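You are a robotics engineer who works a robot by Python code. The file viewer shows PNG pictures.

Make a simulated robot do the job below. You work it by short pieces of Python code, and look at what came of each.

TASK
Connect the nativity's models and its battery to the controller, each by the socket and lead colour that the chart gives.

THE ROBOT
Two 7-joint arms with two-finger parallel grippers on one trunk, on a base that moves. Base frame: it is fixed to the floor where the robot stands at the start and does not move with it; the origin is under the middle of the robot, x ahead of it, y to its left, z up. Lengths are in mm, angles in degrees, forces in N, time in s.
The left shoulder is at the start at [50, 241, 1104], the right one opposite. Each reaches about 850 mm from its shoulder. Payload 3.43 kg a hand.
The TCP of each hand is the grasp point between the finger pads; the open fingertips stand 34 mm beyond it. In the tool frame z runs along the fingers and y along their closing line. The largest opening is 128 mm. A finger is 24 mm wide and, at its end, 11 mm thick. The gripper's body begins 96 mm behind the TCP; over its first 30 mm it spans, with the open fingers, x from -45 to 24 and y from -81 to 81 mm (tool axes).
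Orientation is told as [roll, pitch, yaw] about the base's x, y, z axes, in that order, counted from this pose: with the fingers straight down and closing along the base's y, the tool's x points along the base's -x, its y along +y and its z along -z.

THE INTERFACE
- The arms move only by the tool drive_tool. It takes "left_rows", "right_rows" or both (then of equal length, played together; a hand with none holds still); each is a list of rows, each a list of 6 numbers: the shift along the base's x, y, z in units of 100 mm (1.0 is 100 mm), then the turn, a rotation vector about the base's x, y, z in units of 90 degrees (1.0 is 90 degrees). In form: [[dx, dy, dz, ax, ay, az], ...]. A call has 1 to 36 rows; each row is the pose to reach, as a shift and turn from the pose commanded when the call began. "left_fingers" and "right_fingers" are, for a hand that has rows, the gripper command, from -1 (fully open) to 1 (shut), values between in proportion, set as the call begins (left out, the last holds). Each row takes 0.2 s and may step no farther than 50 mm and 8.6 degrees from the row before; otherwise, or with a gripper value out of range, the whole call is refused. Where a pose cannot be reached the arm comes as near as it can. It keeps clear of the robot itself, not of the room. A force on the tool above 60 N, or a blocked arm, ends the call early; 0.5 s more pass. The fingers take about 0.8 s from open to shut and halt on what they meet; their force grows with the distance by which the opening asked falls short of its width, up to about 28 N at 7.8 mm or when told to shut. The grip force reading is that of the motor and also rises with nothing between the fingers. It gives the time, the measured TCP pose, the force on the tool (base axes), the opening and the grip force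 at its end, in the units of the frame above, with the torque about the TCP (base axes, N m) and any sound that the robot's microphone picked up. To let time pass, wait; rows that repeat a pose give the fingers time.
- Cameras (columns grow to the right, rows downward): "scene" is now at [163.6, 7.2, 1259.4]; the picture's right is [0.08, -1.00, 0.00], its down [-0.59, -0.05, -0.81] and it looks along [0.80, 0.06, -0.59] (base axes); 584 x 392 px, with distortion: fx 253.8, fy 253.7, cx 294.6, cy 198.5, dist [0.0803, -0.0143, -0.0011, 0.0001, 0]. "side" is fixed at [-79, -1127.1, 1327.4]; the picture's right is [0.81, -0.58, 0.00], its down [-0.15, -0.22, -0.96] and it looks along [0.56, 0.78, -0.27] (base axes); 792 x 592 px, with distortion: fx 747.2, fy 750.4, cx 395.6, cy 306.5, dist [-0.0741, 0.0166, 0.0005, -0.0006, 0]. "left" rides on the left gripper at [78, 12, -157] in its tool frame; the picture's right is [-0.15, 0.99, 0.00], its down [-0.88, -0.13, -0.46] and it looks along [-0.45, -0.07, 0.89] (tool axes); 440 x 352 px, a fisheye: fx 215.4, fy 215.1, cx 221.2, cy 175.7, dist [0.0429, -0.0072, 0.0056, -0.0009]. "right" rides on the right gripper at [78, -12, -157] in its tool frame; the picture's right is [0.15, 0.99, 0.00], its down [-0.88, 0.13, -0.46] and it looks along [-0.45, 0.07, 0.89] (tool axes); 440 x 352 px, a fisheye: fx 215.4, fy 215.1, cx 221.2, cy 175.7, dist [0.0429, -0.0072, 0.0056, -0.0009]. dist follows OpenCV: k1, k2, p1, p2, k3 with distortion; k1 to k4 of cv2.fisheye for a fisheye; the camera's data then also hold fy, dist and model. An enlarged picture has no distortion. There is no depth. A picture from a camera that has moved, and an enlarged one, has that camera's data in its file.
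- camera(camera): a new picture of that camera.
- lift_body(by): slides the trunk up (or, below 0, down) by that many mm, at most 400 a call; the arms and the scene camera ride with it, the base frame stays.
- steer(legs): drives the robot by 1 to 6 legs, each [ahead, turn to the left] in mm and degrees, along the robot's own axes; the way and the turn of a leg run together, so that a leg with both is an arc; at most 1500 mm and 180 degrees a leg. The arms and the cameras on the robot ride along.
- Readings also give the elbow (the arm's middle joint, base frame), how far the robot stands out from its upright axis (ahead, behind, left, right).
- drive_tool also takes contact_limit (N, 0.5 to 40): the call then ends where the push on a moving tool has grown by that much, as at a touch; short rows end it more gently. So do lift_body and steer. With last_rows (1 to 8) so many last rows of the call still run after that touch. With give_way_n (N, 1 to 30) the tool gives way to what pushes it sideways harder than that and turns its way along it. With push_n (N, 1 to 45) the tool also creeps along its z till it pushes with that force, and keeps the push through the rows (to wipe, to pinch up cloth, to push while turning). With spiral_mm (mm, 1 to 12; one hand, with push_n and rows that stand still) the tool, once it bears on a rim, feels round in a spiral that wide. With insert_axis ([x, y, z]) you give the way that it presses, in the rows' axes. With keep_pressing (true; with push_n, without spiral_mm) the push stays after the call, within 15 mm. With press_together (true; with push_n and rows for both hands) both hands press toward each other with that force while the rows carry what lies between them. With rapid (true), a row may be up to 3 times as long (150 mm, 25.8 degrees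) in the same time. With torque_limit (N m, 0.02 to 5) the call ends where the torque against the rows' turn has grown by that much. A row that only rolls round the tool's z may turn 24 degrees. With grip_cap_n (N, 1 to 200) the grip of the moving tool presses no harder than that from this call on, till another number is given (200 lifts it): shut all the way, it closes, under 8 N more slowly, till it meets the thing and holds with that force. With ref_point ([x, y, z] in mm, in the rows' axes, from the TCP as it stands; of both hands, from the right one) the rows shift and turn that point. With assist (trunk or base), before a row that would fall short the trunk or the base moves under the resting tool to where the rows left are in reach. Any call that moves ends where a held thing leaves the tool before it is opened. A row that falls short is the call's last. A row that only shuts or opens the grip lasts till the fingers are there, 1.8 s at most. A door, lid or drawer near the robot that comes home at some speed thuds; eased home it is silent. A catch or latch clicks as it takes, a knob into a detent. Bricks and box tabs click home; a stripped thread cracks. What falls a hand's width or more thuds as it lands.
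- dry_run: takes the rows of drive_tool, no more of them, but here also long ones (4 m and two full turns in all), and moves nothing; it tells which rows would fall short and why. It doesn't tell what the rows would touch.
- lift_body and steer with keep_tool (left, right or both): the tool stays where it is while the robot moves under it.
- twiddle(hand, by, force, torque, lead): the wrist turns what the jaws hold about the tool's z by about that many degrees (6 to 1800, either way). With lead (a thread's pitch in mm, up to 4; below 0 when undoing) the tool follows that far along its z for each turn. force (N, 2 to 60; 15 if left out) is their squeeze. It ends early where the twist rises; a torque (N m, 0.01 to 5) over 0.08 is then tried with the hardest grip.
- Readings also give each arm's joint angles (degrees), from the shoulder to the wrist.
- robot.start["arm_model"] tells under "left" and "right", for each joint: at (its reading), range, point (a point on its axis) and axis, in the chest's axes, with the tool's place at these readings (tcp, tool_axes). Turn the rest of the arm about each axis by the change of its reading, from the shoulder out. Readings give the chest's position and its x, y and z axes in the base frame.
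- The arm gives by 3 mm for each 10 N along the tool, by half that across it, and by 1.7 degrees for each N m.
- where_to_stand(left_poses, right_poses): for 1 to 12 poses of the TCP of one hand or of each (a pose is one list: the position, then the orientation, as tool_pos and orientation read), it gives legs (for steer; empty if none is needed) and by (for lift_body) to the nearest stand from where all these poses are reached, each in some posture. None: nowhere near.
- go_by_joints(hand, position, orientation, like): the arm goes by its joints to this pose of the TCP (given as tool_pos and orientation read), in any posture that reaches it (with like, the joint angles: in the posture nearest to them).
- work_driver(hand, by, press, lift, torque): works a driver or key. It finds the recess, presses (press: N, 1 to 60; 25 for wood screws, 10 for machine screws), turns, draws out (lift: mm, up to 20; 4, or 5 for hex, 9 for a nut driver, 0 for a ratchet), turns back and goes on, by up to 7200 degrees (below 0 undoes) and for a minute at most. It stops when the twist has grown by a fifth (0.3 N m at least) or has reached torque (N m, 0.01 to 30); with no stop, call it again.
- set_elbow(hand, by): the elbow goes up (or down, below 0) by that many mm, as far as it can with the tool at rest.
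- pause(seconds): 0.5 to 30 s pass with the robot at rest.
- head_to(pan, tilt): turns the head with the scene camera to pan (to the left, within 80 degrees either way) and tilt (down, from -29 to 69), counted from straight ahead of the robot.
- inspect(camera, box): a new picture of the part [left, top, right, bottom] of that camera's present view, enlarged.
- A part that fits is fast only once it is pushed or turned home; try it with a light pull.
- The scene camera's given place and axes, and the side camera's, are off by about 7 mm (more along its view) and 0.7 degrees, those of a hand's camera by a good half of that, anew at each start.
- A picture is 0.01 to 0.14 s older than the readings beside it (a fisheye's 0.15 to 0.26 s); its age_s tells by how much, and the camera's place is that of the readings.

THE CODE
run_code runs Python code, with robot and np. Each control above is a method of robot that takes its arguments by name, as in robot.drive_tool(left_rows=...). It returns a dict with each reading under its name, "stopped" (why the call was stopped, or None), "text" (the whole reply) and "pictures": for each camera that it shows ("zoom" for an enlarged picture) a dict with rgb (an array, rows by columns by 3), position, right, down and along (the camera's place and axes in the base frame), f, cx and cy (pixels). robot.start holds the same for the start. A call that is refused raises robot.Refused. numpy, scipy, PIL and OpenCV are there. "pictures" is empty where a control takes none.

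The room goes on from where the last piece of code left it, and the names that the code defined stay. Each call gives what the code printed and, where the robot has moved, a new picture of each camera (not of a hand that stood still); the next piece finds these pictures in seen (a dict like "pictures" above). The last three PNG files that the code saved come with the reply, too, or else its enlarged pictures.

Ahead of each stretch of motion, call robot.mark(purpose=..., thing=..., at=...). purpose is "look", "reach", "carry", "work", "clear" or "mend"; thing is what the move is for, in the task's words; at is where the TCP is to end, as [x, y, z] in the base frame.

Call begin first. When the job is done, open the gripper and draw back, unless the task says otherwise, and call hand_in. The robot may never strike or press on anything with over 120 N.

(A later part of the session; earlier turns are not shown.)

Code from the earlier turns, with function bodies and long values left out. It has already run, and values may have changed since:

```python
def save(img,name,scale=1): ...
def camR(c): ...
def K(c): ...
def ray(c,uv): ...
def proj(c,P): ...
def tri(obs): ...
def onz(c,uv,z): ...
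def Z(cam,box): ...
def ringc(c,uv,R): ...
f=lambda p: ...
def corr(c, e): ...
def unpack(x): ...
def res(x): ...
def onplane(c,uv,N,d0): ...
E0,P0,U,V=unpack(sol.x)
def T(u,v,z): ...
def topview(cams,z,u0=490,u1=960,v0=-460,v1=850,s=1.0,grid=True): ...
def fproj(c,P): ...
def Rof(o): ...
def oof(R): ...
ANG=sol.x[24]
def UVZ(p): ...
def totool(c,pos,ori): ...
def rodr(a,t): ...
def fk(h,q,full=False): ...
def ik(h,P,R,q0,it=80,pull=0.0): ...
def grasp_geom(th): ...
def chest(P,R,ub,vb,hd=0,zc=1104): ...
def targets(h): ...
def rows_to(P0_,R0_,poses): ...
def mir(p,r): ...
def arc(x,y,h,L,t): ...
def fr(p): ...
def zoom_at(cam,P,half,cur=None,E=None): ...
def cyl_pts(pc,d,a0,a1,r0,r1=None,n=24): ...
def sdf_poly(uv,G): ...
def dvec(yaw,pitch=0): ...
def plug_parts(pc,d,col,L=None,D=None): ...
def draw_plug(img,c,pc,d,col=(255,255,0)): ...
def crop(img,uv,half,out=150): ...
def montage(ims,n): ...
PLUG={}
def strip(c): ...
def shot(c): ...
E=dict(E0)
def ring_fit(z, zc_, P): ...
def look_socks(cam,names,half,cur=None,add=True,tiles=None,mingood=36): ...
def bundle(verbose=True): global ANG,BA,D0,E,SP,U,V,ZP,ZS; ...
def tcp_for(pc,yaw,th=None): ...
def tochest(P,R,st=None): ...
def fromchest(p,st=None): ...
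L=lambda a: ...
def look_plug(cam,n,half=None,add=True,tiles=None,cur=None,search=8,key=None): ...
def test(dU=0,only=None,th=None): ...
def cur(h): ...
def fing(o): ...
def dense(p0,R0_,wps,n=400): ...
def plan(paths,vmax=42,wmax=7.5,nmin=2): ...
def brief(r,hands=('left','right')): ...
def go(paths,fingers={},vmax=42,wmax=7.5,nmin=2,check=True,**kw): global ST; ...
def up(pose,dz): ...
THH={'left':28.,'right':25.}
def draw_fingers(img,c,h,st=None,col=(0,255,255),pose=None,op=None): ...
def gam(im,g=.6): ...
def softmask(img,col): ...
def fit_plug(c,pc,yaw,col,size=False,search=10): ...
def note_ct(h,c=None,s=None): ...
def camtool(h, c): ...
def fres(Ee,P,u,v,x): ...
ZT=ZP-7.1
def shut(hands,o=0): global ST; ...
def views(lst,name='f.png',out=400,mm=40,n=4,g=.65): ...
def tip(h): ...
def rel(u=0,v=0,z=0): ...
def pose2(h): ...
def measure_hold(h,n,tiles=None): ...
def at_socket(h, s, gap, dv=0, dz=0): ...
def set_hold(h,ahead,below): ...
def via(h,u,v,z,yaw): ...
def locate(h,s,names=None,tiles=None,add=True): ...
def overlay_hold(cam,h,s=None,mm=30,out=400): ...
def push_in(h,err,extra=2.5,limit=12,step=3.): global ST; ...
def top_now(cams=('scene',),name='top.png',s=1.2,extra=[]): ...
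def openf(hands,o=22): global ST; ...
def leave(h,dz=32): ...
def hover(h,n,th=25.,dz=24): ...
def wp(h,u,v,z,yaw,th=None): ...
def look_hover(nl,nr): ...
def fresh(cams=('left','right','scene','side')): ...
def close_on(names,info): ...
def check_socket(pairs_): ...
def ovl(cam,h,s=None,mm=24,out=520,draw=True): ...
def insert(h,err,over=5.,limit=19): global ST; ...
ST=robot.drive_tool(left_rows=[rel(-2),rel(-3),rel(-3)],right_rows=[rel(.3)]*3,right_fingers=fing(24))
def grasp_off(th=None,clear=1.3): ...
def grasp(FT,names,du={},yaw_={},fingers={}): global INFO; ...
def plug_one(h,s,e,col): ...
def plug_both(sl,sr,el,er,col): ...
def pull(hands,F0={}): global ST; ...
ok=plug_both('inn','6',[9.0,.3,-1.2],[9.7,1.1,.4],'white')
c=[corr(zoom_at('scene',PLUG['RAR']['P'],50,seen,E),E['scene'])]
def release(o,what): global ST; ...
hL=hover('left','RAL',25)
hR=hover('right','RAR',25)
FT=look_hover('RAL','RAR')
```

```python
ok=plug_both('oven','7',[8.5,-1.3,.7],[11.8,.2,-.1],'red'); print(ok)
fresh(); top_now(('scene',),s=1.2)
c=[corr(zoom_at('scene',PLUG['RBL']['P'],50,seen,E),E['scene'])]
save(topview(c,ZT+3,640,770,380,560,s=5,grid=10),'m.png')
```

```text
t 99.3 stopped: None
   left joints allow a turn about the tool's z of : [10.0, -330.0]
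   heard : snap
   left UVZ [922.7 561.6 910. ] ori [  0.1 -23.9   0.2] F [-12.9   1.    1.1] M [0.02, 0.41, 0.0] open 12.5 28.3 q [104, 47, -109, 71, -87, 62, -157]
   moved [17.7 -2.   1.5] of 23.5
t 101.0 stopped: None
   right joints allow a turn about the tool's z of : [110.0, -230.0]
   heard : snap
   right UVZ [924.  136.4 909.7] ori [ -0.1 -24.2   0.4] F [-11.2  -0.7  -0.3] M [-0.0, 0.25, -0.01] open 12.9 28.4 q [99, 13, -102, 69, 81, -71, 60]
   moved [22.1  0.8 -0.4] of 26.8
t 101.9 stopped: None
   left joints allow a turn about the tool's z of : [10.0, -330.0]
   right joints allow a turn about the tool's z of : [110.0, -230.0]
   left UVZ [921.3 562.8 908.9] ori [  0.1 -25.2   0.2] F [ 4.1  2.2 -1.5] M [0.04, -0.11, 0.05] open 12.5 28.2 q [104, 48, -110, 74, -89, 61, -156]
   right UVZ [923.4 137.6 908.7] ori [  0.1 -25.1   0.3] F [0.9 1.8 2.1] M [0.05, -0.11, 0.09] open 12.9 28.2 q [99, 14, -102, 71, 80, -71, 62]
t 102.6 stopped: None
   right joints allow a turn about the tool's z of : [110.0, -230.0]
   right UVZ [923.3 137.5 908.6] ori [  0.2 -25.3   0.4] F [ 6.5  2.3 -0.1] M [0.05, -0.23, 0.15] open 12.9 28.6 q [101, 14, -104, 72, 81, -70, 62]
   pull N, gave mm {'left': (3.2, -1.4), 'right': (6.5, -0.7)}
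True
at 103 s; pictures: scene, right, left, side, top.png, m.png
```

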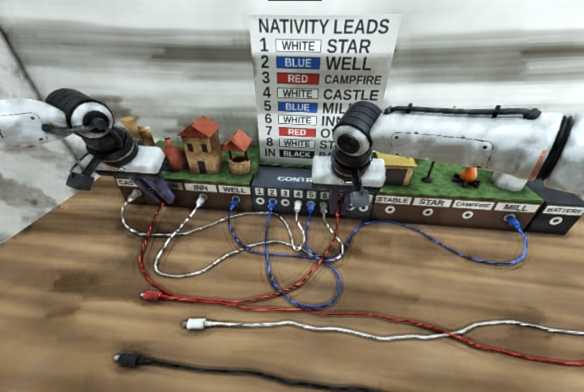

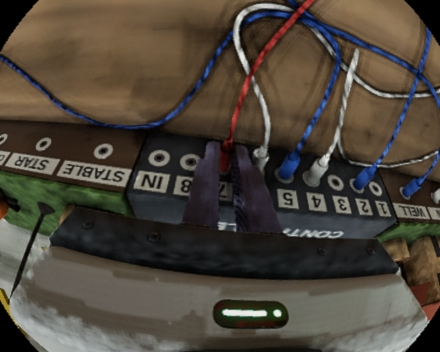

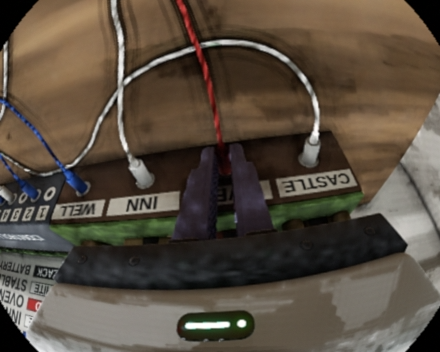

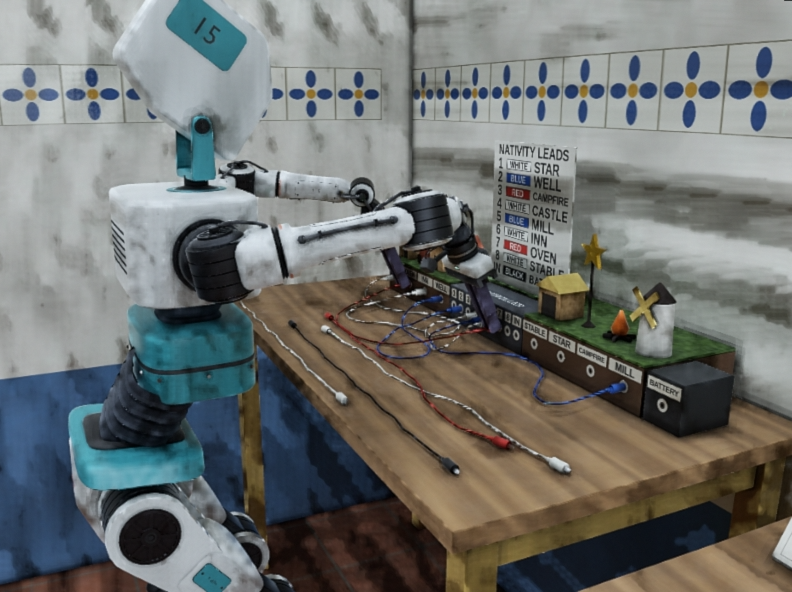

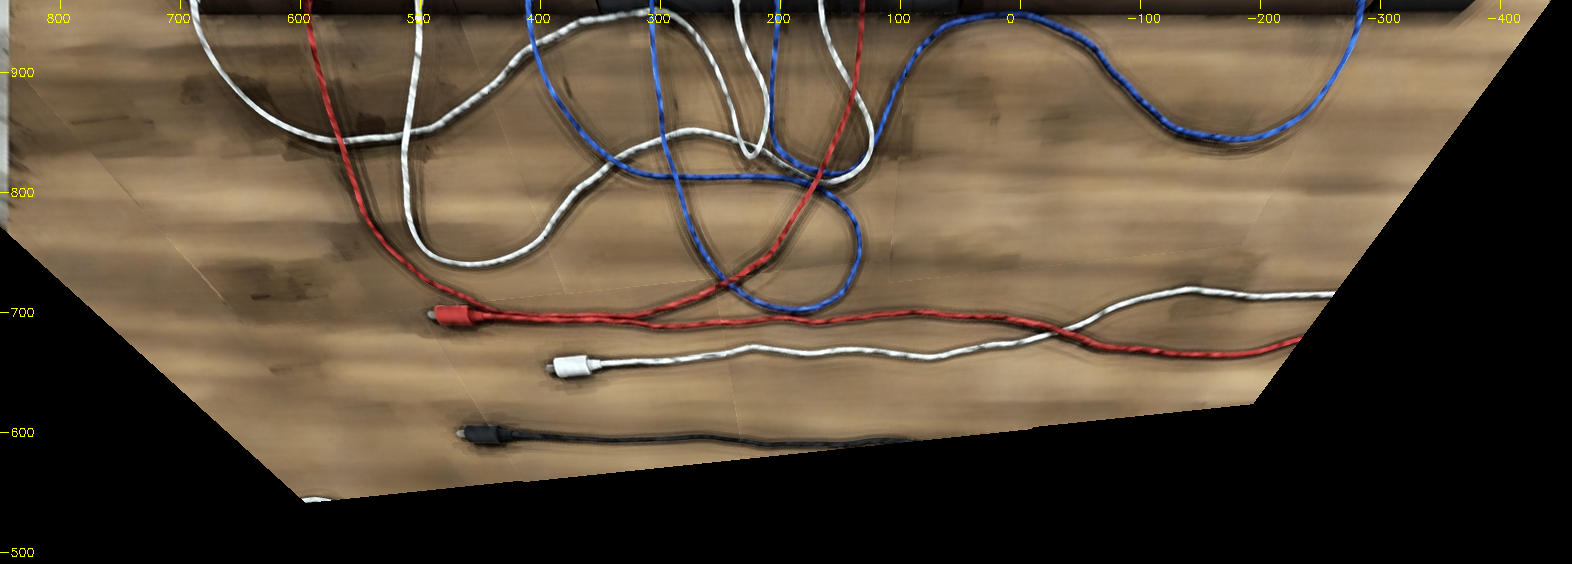

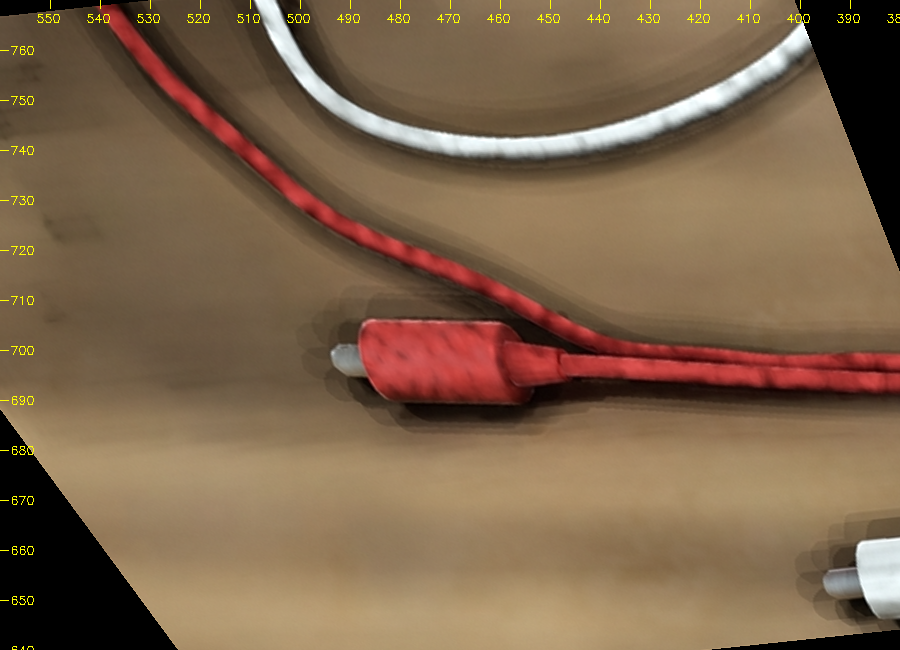

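```python
release({'left':20,'right':20},'red lead in OVEN and socket 7')
hL=hover('left','RBL',25); hL=(hL[0]+V*28,hL[1]); hR=hover('right','RBR',25)
robot.mark(purpose='reach',thing='both plugs of the red lead for socket 3 and CAMPFIRE',at=L(hL[0]))
go({'left':[leave('left',36),wp('left',800,520,960,45),hL],'right':[leave('right',36),wp('right',800,-90,965,-40),up(hR,22),hR]})
fresh(); FT=look_hover('RBL','RBR')
```

```text
t 103.4 stopped: None
   left joints allow a turn about the tool's z of : [10.0, -330.0]
   right joints allow a turn about the tool's z of : [110.0, -230.0]
   left UVZ [920.3 560.1 909.8] ori [  0.  -24.7   0.1] F [-0.2  0.1  0.4] M [-0.02, -0.02, 0.0] open 20.4 0.0 q [104, 48, -109, 73, -88, 62, -156]
   right UVZ [923.1 136.6 909. ] ori [  0.3 -24.7  -0.1] F [ 0.2  0.8 -0.2] M [0.0, -0.01, -0.02] open 19.5 0.1 q [101, 14, -104, 71, 82, -70, 62]
t 106.9 stopped: None
   left joints allow a turn about the tool's z of : [140.0, -200.0]
   right joints allow a turn about the tool's z of : [50.0, -290.0]
   left UVZ [692.7 478.9 898.4] ori [ -0.1 -25.2  88.8] F [ 0.3  0.4 -0.3] M [0.0, -0.02, 0.02] open 20.4 0.1 q [113, 43, -116, 114, -90, 97, -27]
   right UVZ [ 684.6 -261.6  900.1] ori [ -0.1 -25.5 -72.7] F [ 1.1 -0.7 -0.9] M [0.0, 0.0, -0.02] open 19.5 0.0 q [116, 79, -116, 122, 71, -98, 115]
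    left miss [-1.7  1.1 -2. ] 0.3
    right miss [-1.3  1.4 -0.3] 0.5
left RBL [695.7 466.3 846.3] d [ 0.9 -0.2  0. ] yaw 89.1 err 0.2
right RBR [ 690.8 -279.2  846.3] d [-0.  -0.1  0. ] yaw -73.0 err 0.22
at 107 s; pictures: scene, right, left, side, m.png
```

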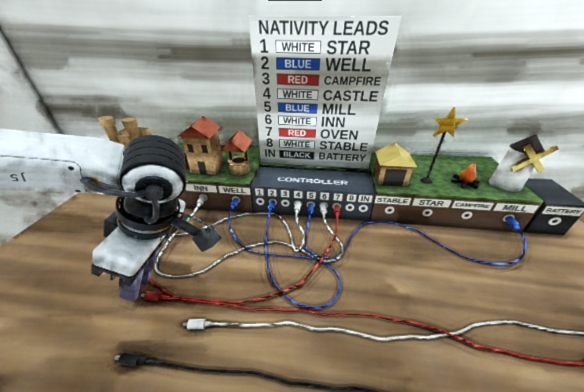

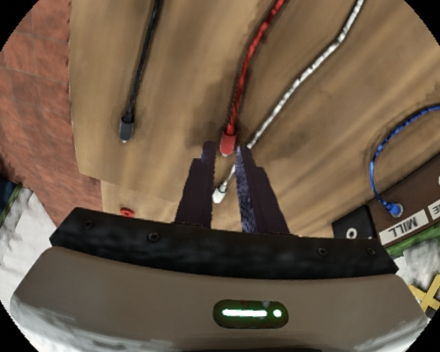

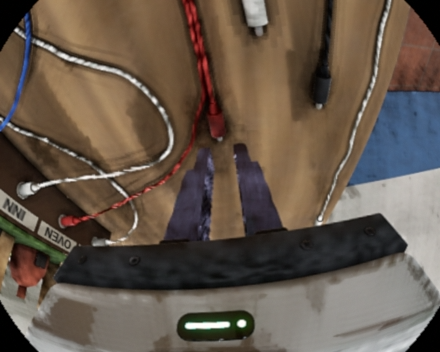

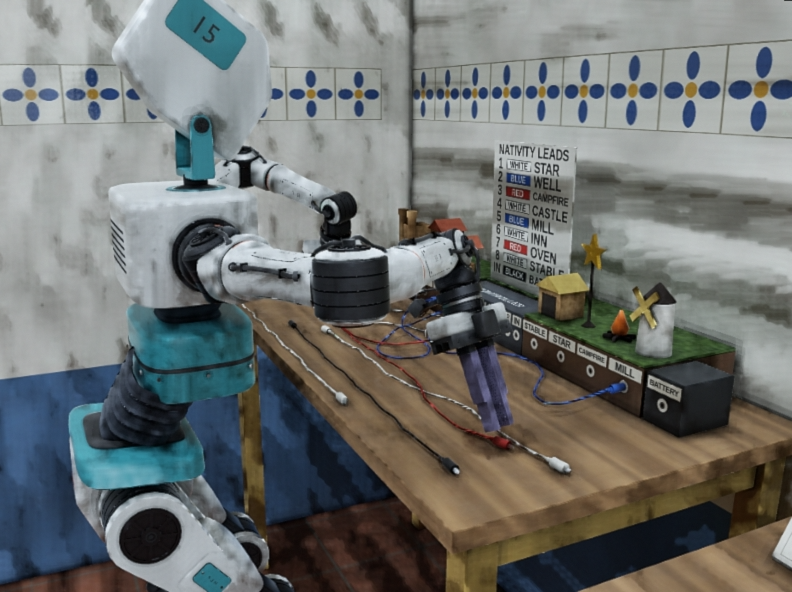

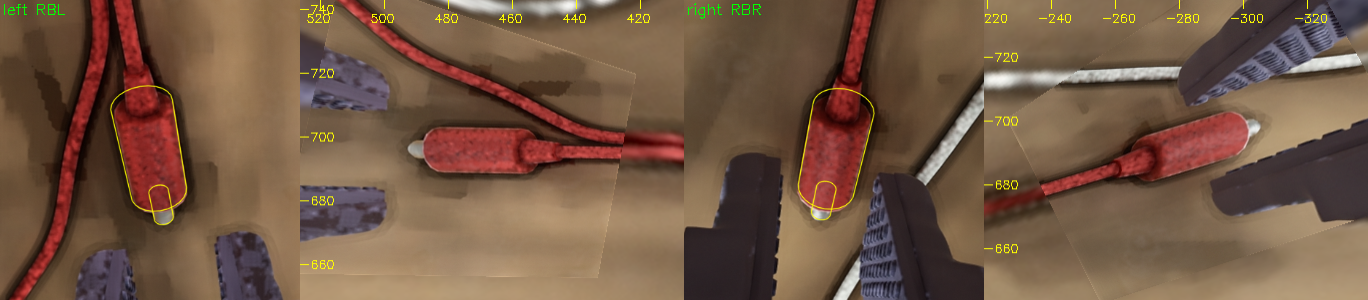

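```python
paths={}; INFO={}
for h,ft in FT.items():
    p,R,p2,R2=pose2(h); g=tcp_for(ft['P']+U*(-1.0),ft['yaw'],THH[h]); off=p-p2; off[2]*=.5; INFO[h]=g
    if h=='left':
        d=dvec(ft['yaw']); paths[h]=[(g[0]+off+d*31+[0,0,12],g[1]),(g[0]+off+d*30+[0,0,1],g[1]),(g[0]+off+d*25,g[1]),(g[0]+off,g[1])]
    else: paths[h]=[(g[0]+off+[0,0,13],g[1]),(g[0]+off,g[1])]
r=go(paths,vmax=6,contact_limit=5)
fresh(); views([('left',tip('left')),('scene',tip('left')),('right',tip('right'))],n=3,out=480)
```

```text
t 109.6 stopped: None
   left joints allow a turn about the tool's z of : [150.0, -190.0]
   right joints allow a turn about the tool's z of : [50.0, -290.0]
   left UVZ [694.7 449.8 879.2] ori [  0.  -24.7  88.9] F [-0.9 -0.1  0.2] M [-0.01, -0.02, -0.02] open 20.4 0.0 q [110, 38, -116, 112, -90, 95, -23]
   right UVZ [ 687.5 -263.1  876.3] ori [ -0.1 -24.9 -73.3] F [-0.1 -0.   0.3] M [0.0, -0.02, 0.01] open 19.5 0.0 q [112, 79, -117, 121, 69, -94, 117]
    left miss [ 2.  -1.1  3.1] 0.4
    right miss [ 2.1 -1.7  0.3] 0.4
at 110 s; pictures: scene, right, left, side, f.png
```

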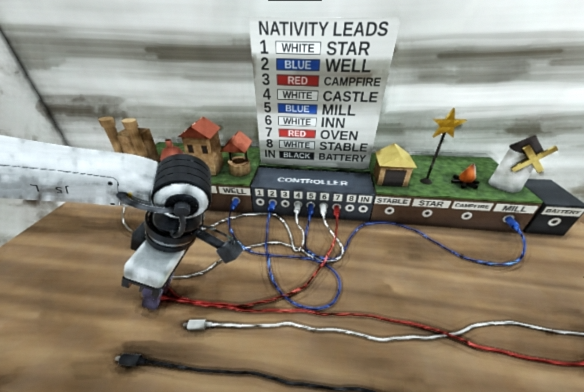

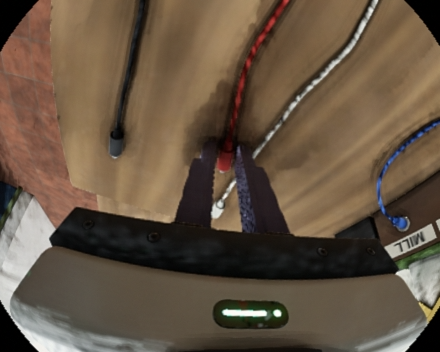

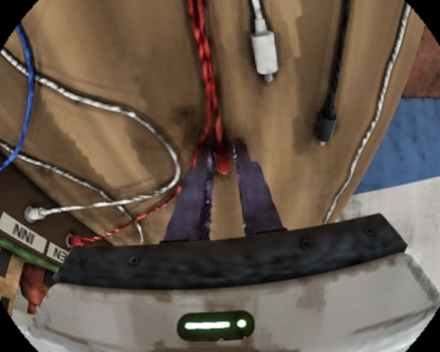

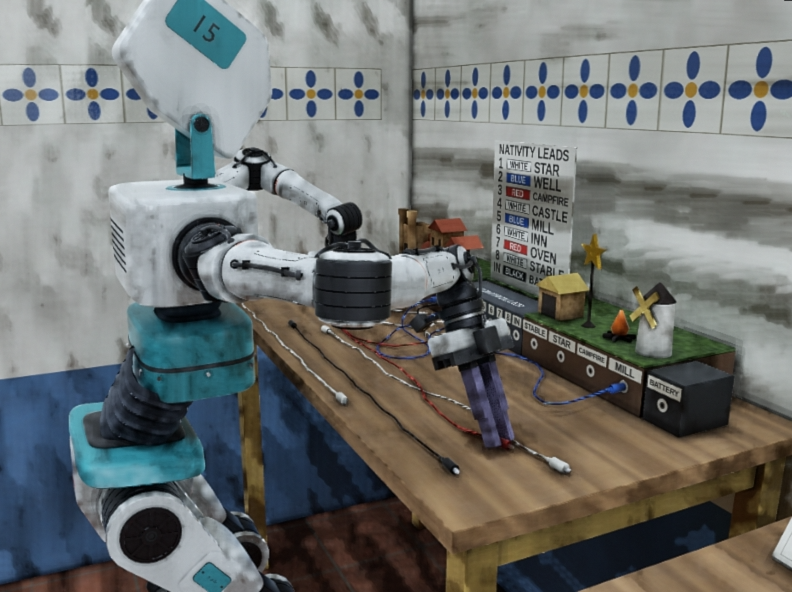

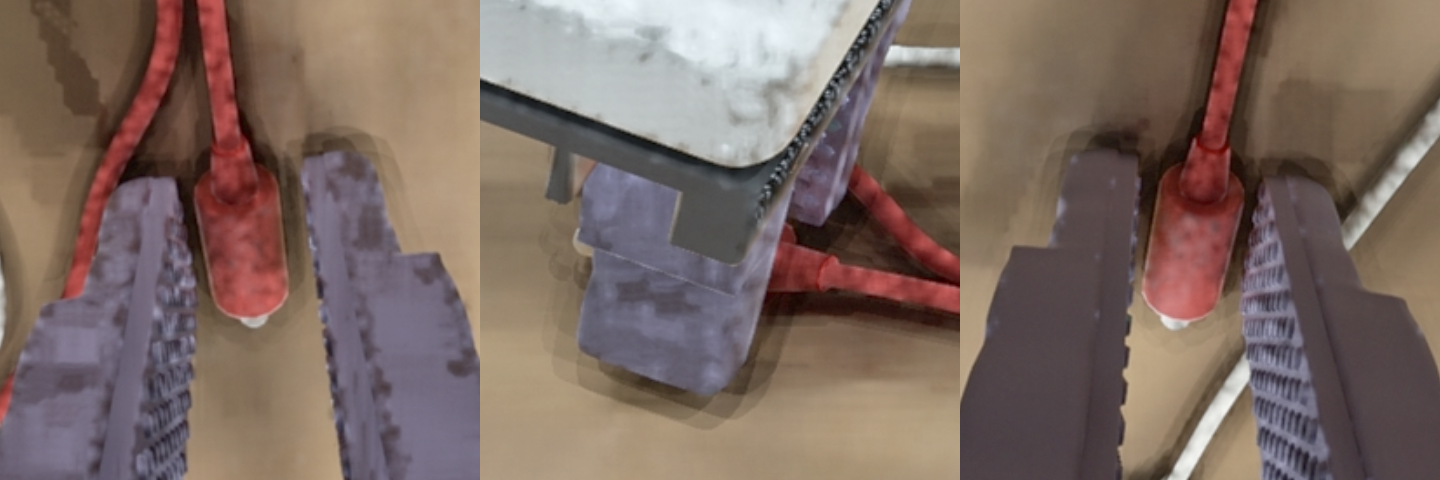

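```python
for h,n in (('left','RBL'),('right','RBR')):
    p,R,p2,R2=pose2(h); print(h,UVZ(p),UVZ(p2),UVZ(INFO[h][0]))
    ft=look_plug(h,n,add=False,search=4); print('  ahead',(ft['P']-p2)@dvec(oof(R)[2]),grasp_off(25))
q=ST['left_joint angles']; print(UVZ(fromchest(fk('left',q)[0])),UVZ(fromchest(fk('right',ST['right_joint angles'])[0])))
for n in ('WCL','KL'): look_plug('left',n,add=False)
```

```text
left [694.7 449.8 879.2] [694.1 450.5 879.3] [694.4 449.6 876.4]
left RBL [695.2 467.4 846.3] d [0.4 0.9 0. ] yaw 86.3 err 0.29
  ahead 16.944973606045348 (np.float64(16.744714343623578), np.float64(-30.085883900134483))
right [ 687.5 -263.1  876.3] [ 686.3 -262.9  876.8] [ 684.9 -263.1  876.4]
right RBR [ 690.9 -276.8  846.3] d [0.1 2.2 0. ] yaw -71.3 err 0.28
  ahead 14.700320331084056 (np.float64(16.744714343623578), np.float64(-30.085883900134483))
[694.8 451.  879.7] [ 687.4 -262.3  877.3]
left WCL [652.2 371.4 846.3] d [-1.   0.6  0. ] yaw 95.9 err 0.16
left KL [595.3 446.1 846.3] d [-2.3  1.2  0. ] yaw 92.5 err 0.42
at 110 s; pictures: 668_zoom.png, 669_zoom.png, 670_zoom.png
```

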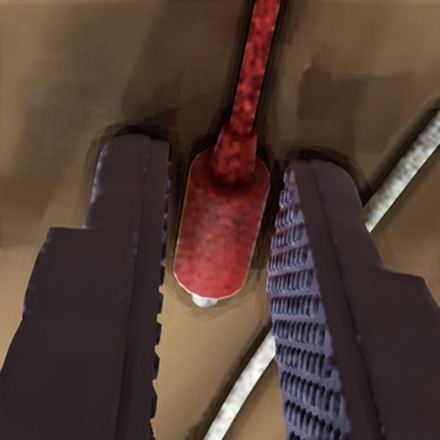

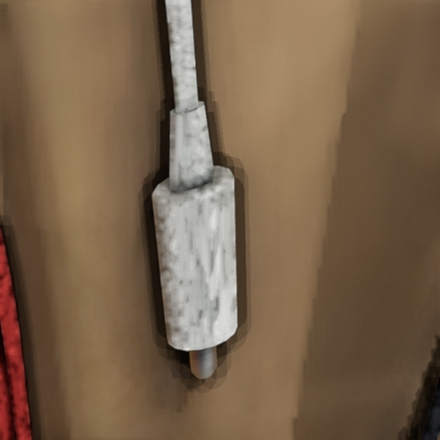

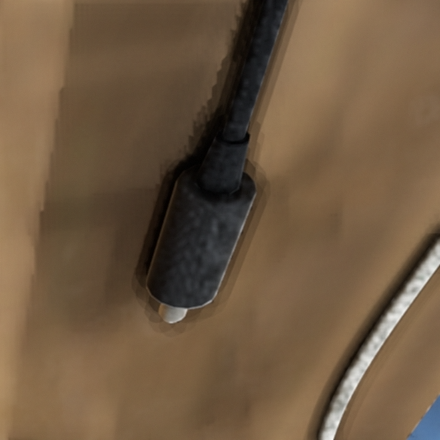

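```python
ST=robot.drive_tool(left_rows=[rel(0,0,-2),rel(0,0,-3.2)],right_rows=[rel(-.2,.6,0),rel(-.3,1,0)]); brief(ST)
if max(abs(ST[h+'_ft_force'][2]) for h in INFO)<2.8:
    close_on({'left':'RBL','right':'RBR'},INFO)
    if all(11<ST[h+'_opening']<14.2 for h in INFO):
        pL=at_socket('left','3',19); pR=at_socket('right','camp',19)
        robot.mark(purpose='carry',thing='red lead to socket 3 and CAMPFIRE',at=L(pL[0]))
        go({'left':[via('left',698,428,925,84),via('left',770,335,980,45),via('left',865,268,950,8),pL],'right':[via('right',692,-245,922,-68),via('right',770,-200,968,-35),via('right',865,-163,940,-8),pR]},vmax=38)
        ERR=check_socket([('left','3'),('right','camp')])
```

```text
t 110.2 stopped: None
   left joints allow a turn about the tool's z of : [150.0, -190.0]
   right joints allow a turn about the tool's z of : [50.0, -290.0]
   left UVZ [694.8 449.8 876.3] ori [ -0.4 -24.9  89.1] F [0.6 1.5 6.4] M [0.08, -0.21, 0.02] open 20.4 0.9 q [110, 38, -116, 112, -90, 95, -22]
   right UVZ [ 685.  -261.8  876. ] ori [ -0.1 -24.9 -73.3] F [ 0.3 -0.5 -0.3] M [-0.02, -0.01, 0.02] open 19.5 0.1 q [112, 79, -117, 121, 69, -94, 117]
at 110 s; pictures: scene, side
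```

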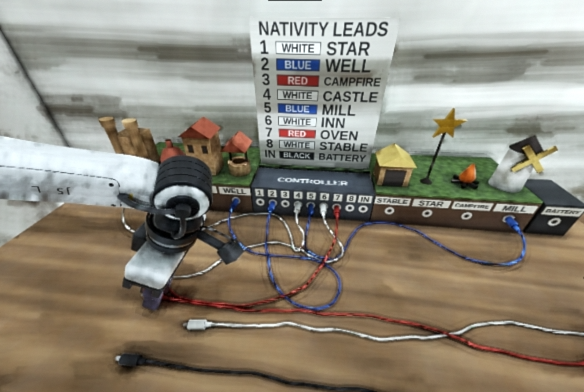

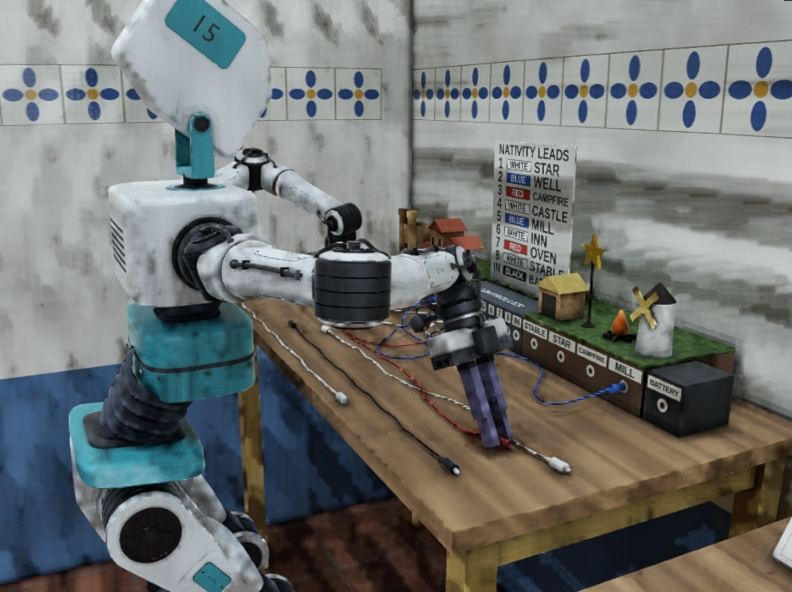

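```python
fresh(); views([('left',tip('left')),('scene',tip('left'))],n=2,out=600,mm=30); print([UVZ(x) for x in pose2('left')[::2]])
```

```text
[array([694.8, 449.8, 876.3]), array([694. , 448.9, 876.6])]
at 110 s; pictures: f.png
```

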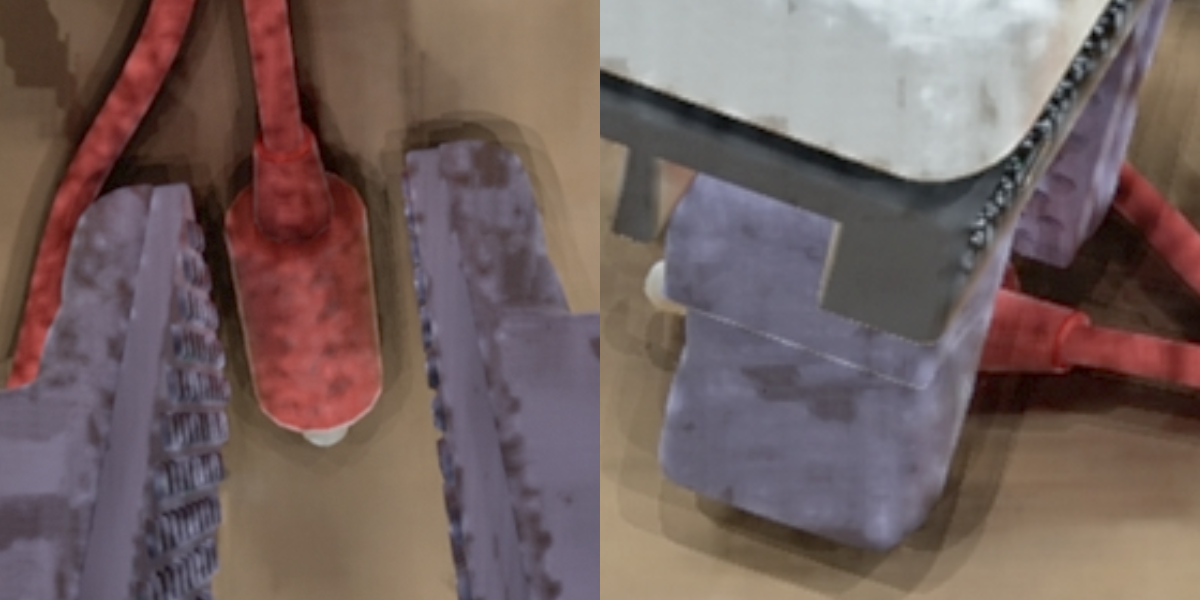

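```python
close_on({'left':'RBL','right':'RBR'},INFO)
if all(11<ST[h+'_opening']<14.2 for h in INFO):
    pL=at_socket('left','3',19); pR=at_socket('right','camp',19)
    robot.mark(purpose='carry',thing='red lead to socket 3 and CAMPFIRE',at=L(pL[0]))
    go({'left':[via('left',698,428,925,84),via('left',770,335,980,45),via('left',865,268,950,8),pL],'right':[via('right',692,-245,922,-68),via('right',770,-200,968,-35),via('right',865,-163,940,-8),pR]},vmax=38)
    ERR=check_socket([('left','3'),('right','camp')])
```

```text
t 110.8 stopped: None
   left_mean force : [0.85, 0.77, 5.42]
   right_mean force : [-0.02, 0.4, -0.13]
   left joints allow a turn about the tool's z of : [150.0, -190.0]
   right joints allow a turn about the tool's z of : [50.0, -290.0]
   left UVZ [694.  449.4 878. ] ori [  0.  -24.9  88.9] F [0.5 0.9 4.9] M [0.01, -0.01, 0.0] open 12.7 28.2 q [109, 38, -116, 112, -90, 95, -22]
   right UVZ [ 684.8 -262.1  876. ] ori [ -0.1 -24.8 -73.3] F [-0.7 -0.8 -0.2] M [0.03, 0.04, 0.02] open 12.3 27.8 q [112, 79, -117, 122, 69, -94, 117]
left below 30.6 plan 30.1
right below 29.9 plan 30.1
t 114.4 stopped: None
   left joints allow a turn about the tool's z of : [50.0, -320.0]
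   right joints allow a turn about the tool's z of : [130.0, -200.0]
   left UVZ [903.1 266.5 906.7] ori [  0.1 -24.9  -0.2] F [-0.5 -0.6 -0.4] M [0.03, -0.03, -0.02] open 12.6 27.9 q [101, 17, -104, 77, -99, 69, -118]
   right UVZ [ 904.9 -157.3  911.6] ori [ -0.1 -25.1  -0.1] F [ 0.5 -0.   0.1] M [-0.02, -0.0, -0.02] open 12.3 27.6 q [106, 55, -110, 86, 86, -63, 36]
    left miss [ 0.1  1.6 -2.8] 0.2
    right miss [1.9 2.  2.8] 0.2
left 3 rings ['1', '8', 'IN'] shift [0.6 1.9 1.3] sd [0.3 0.2 0.2] rot [0.2, -0.17] rms 0.6
   socket - pin tip: camera [10.7 -0.8  3. ]  by reading [10.  -1.5  2.9]  plug yaw,pitch -0.2 0.1
right camp rings ['stable', 'star', 'batt'] shift [ 1.4 -0.7  0.2] sd [0.1 0.2 0.1] rot [0.0, -0.06] rms 0.27
   socket - pin tip: camera [11.2 -1.4 -1.1]  by reading [ 8.  -1.9 -2.8]  plug yaw,pitch -0.1 0.1
at 114 s; pictures: scene, right, left, side, m.png
```

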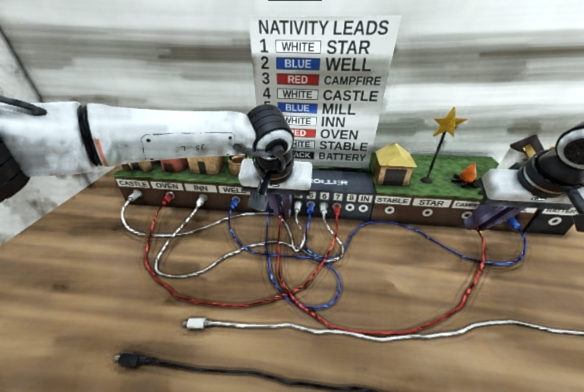

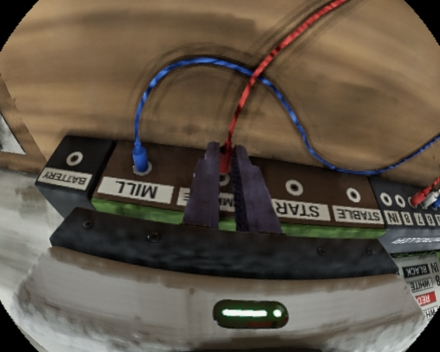

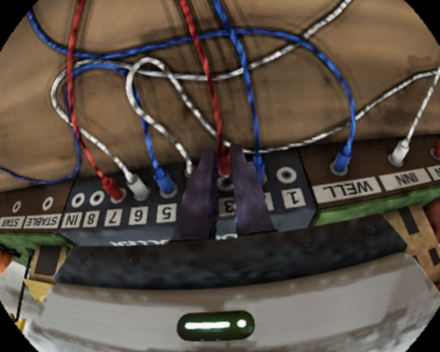

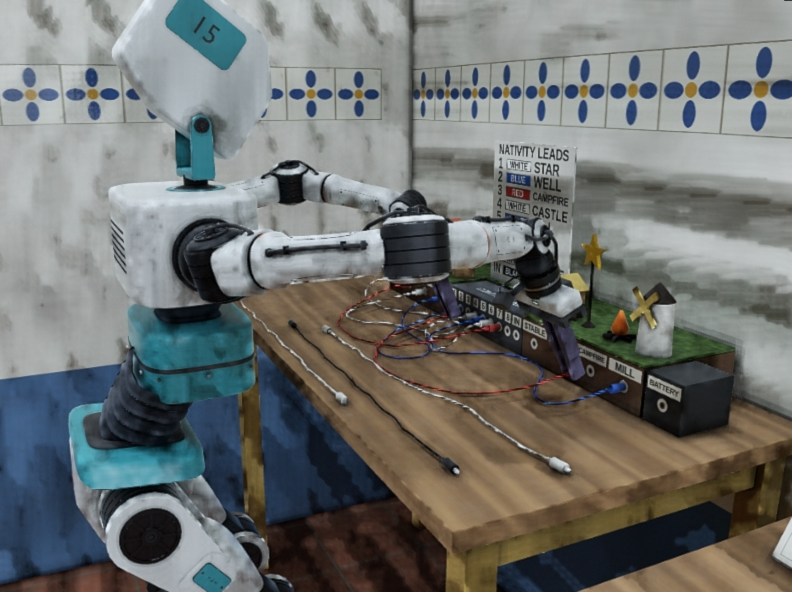

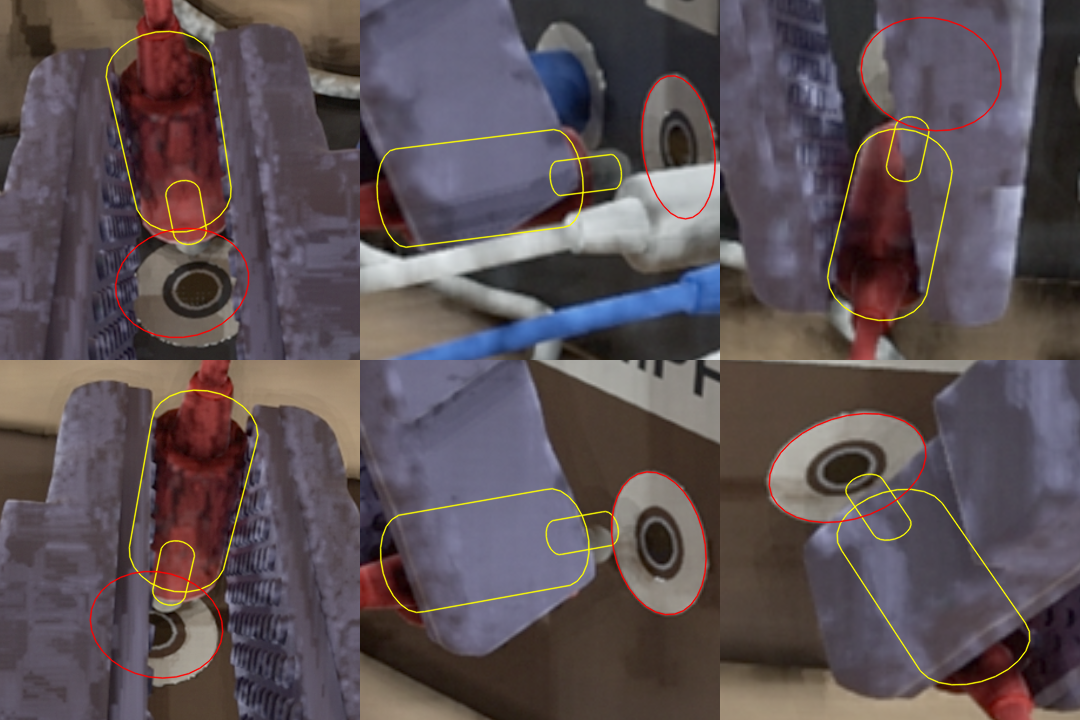

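```python
ok=plug_both('3','camp',[9.6,-.7,2.3],[10.2,-1.3,-1.3],'red'); print(ok)
fresh(); top_now(('scene','side'),s=1.2)
```

```text
t 116.1 stopped: None
   left joints allow a turn about the tool's z of : [40.0, -300.0]
   heard : snap
   left UVZ [919.5 264.9 909.8] ori [  0.3 -24.    0. ] F [-13.7   2.8   3.4] M [0.11, 0.35, 0.09] open 12.8 27.9 q [100, 14, -103, 69, -97, 70, -124]
   moved [16.3 -1.6  3.1] of 24.6
t 117.8 stopped: None
   right joints allow a turn about the tool's z of : [140.0, -200.0]
   heard : snap
   right UVZ [ 922.3 -159.3  909.2] ori [  0.  -24.2   0.5] F [-15.    1.4   2.9] M [0.04, 0.3, 0.05] open 12.3 27.9 q [104, 51, -109, 79, 88, -63, 31]
   moved [20.7 -0.9 -2.2] of 25.2
t 118.6 stopped: None
   left joints allow a turn about the tool's z of : [50.0, -300.0]
   right joints allow a turn about the tool's z of : [140.0, -200.0]
   left UVZ [919.6 266.  909.3] ori [  0.1 -25.2   0. ] F [2.4 1.2 0.2] M [0.08, -0.06, 0.04] open 12.8 28.5 q [101, 15, -104, 72, -98, 69, -121]
   right UVZ [ 921.  -159.   908.8] ori [  0.  -25.4   0.5] F [3.2 1.7 0. ] M [0.05, -0.04, 0.09] open 12.3 28.3 q [105, 52, -109, 81, 87, -62, 32]
   pull N, gave mm {'left': (2.4, 0.1), 'right': (3.2, -1.3)}
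True
at 119 s; pictures: scene, right, left, side, top.png
```

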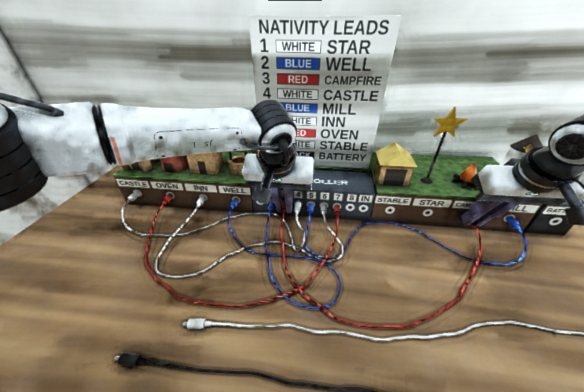

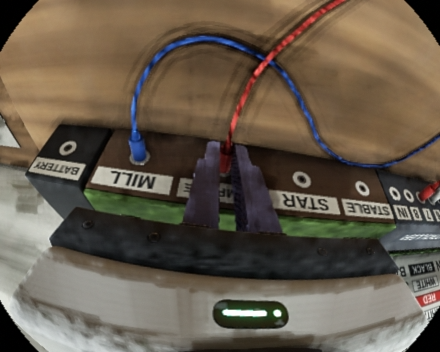

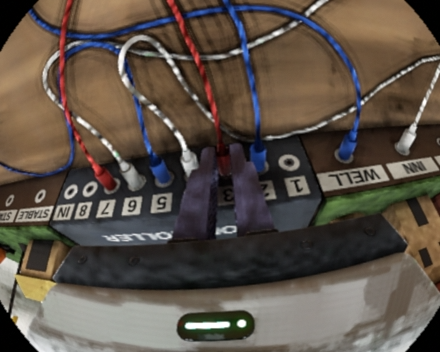

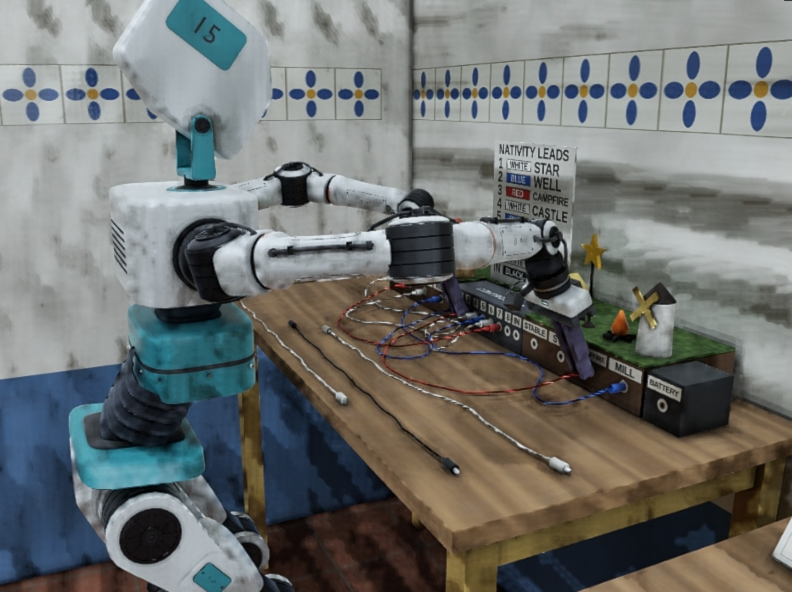

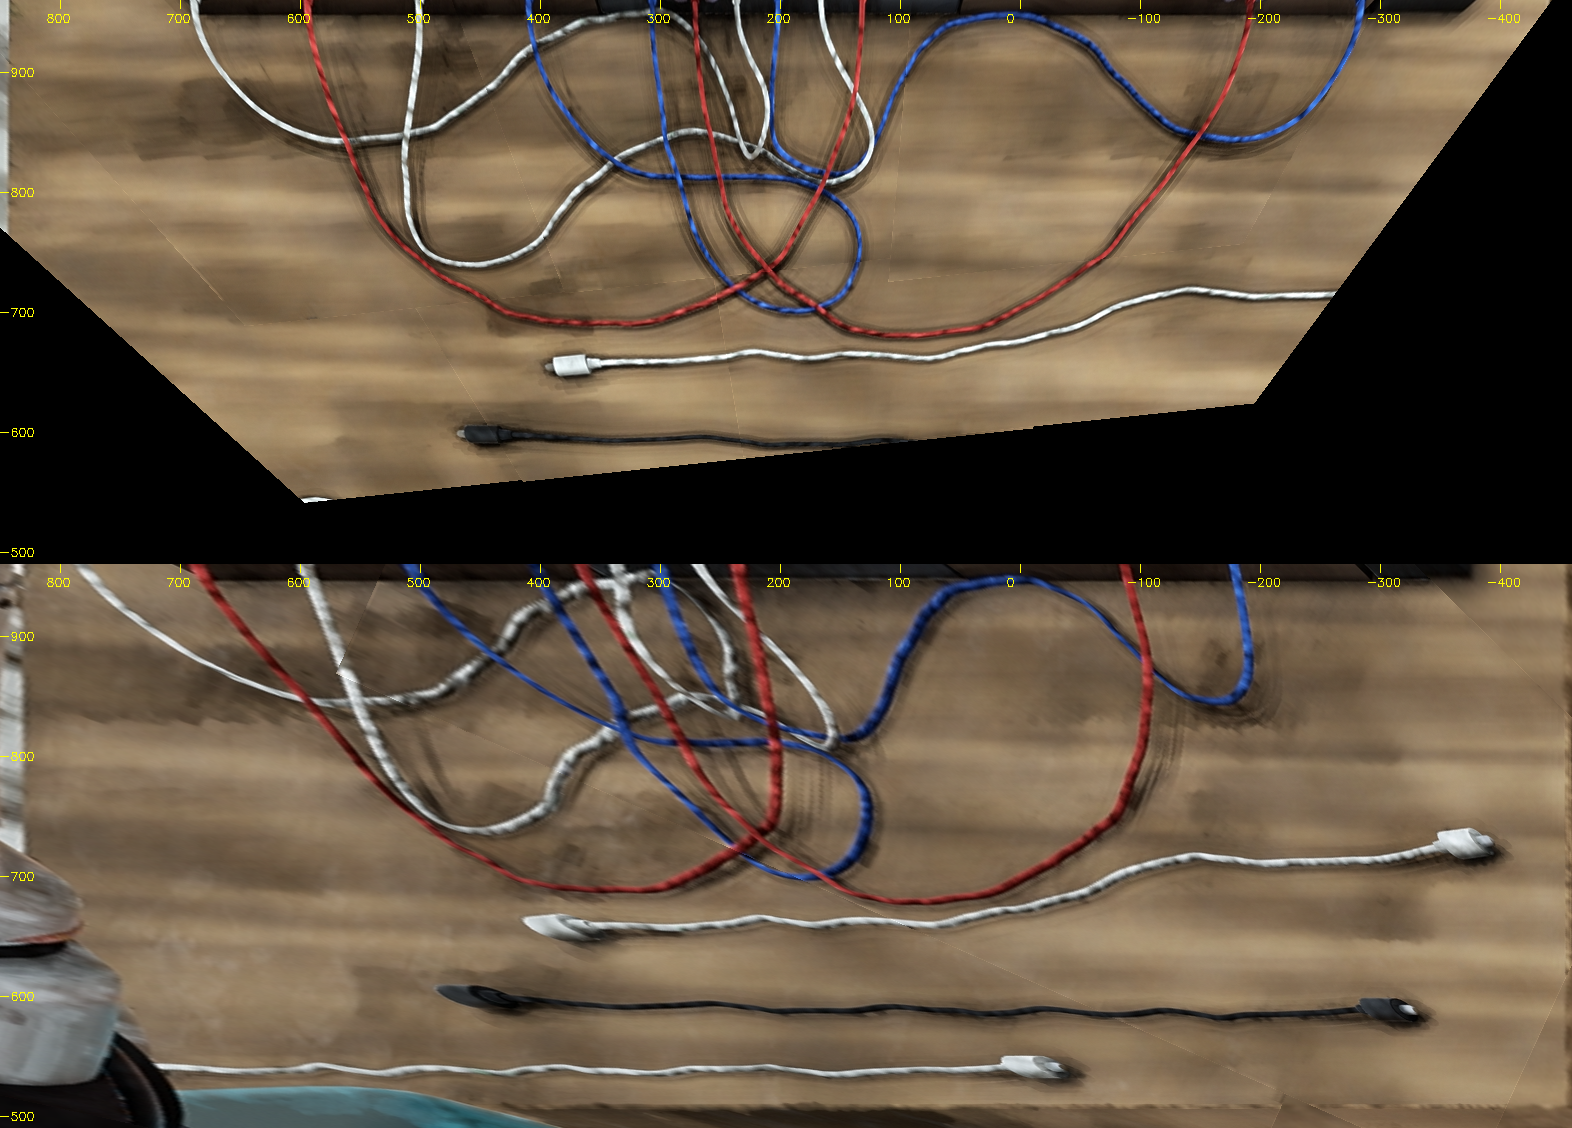

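```python
release({'left':19.5,'right':24},'red lead in socket 3 and CAMPFIRE')
hL=hover('left','WCL',25); hR=hover('right','WCR',25)
robot.mark(purpose='reach',thing='both plugs of the white lead for socket 1 and STAR',at=L(hL[0]))
go({'left':[leave('left',38),wp('left',790,320,965,48),up(hL,18),hL],'right':[leave('right',36),wp('right',815,-270,958,-42),hR]})
fresh(); FT=look_hover('WCL','WCR')
```

```text
t 119.5 stopped: None
   left joints allow a turn about the tool's z of : [50.0, -300.0]
   right joints allow a turn about the tool's z of : [140.0, -200.0]
   left UVZ [920.5 264.9 908.7] ori [  0.1 -24.7   0. ] F [-0.5  0.7  0.3] M [0.0, 0.03, 0.01] open 19.6 0.1 q [100, 14, -104, 71, -98, 69, -122]
   right UVZ [ 920.2 -160.4  907.1] ori [  0.1 -24.9   0.3] F [ 0.5 -0.  -0.4] M [-0.03, -0.02, -0.01] open 24.1 0.1 q [104, 52, -109, 81, 87, -63, 32]
t 123.3 stopped: None
   left joints allow a turn about the tool's z of : [170.0, -190.0]
   right joints allow a turn about the tool's z of : [60.0, -270.0]
   left UVZ [653.  353.5 897.9] ori [ -0.4 -25.3  95.5] F [-0.2 -0.   0.4] M [-0.01, 0.01, -0.03] open 19.6 0.0 q [110, 23, -110, 112, -78, 98, -3]
   right UVZ [ 722.9 -360.1  902.2] ori [ -0.3 -24.9 -82.2] F [-0.1 -1.2 -0.2] M [0.01, -0.01, 0.0] open 24.1 0.0 q [114, 79, -115, 101, 70, -94, 104]
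    left miss [-1.7 -0.7 -2.5] 0.5
    right miss [ 1.3 -0.9  1.8] 0.3
left WCL [654.1 371.8 846.3] d [0.9 1.  0. ] yaw 95.4 err 0.16
right WCR [ 723.4 -375.3  846.3] d [-0.4  0.4  0. ] yaw -82.2 err 0.23
at 123 s; pictures: scene, right, left, side, m.png
```

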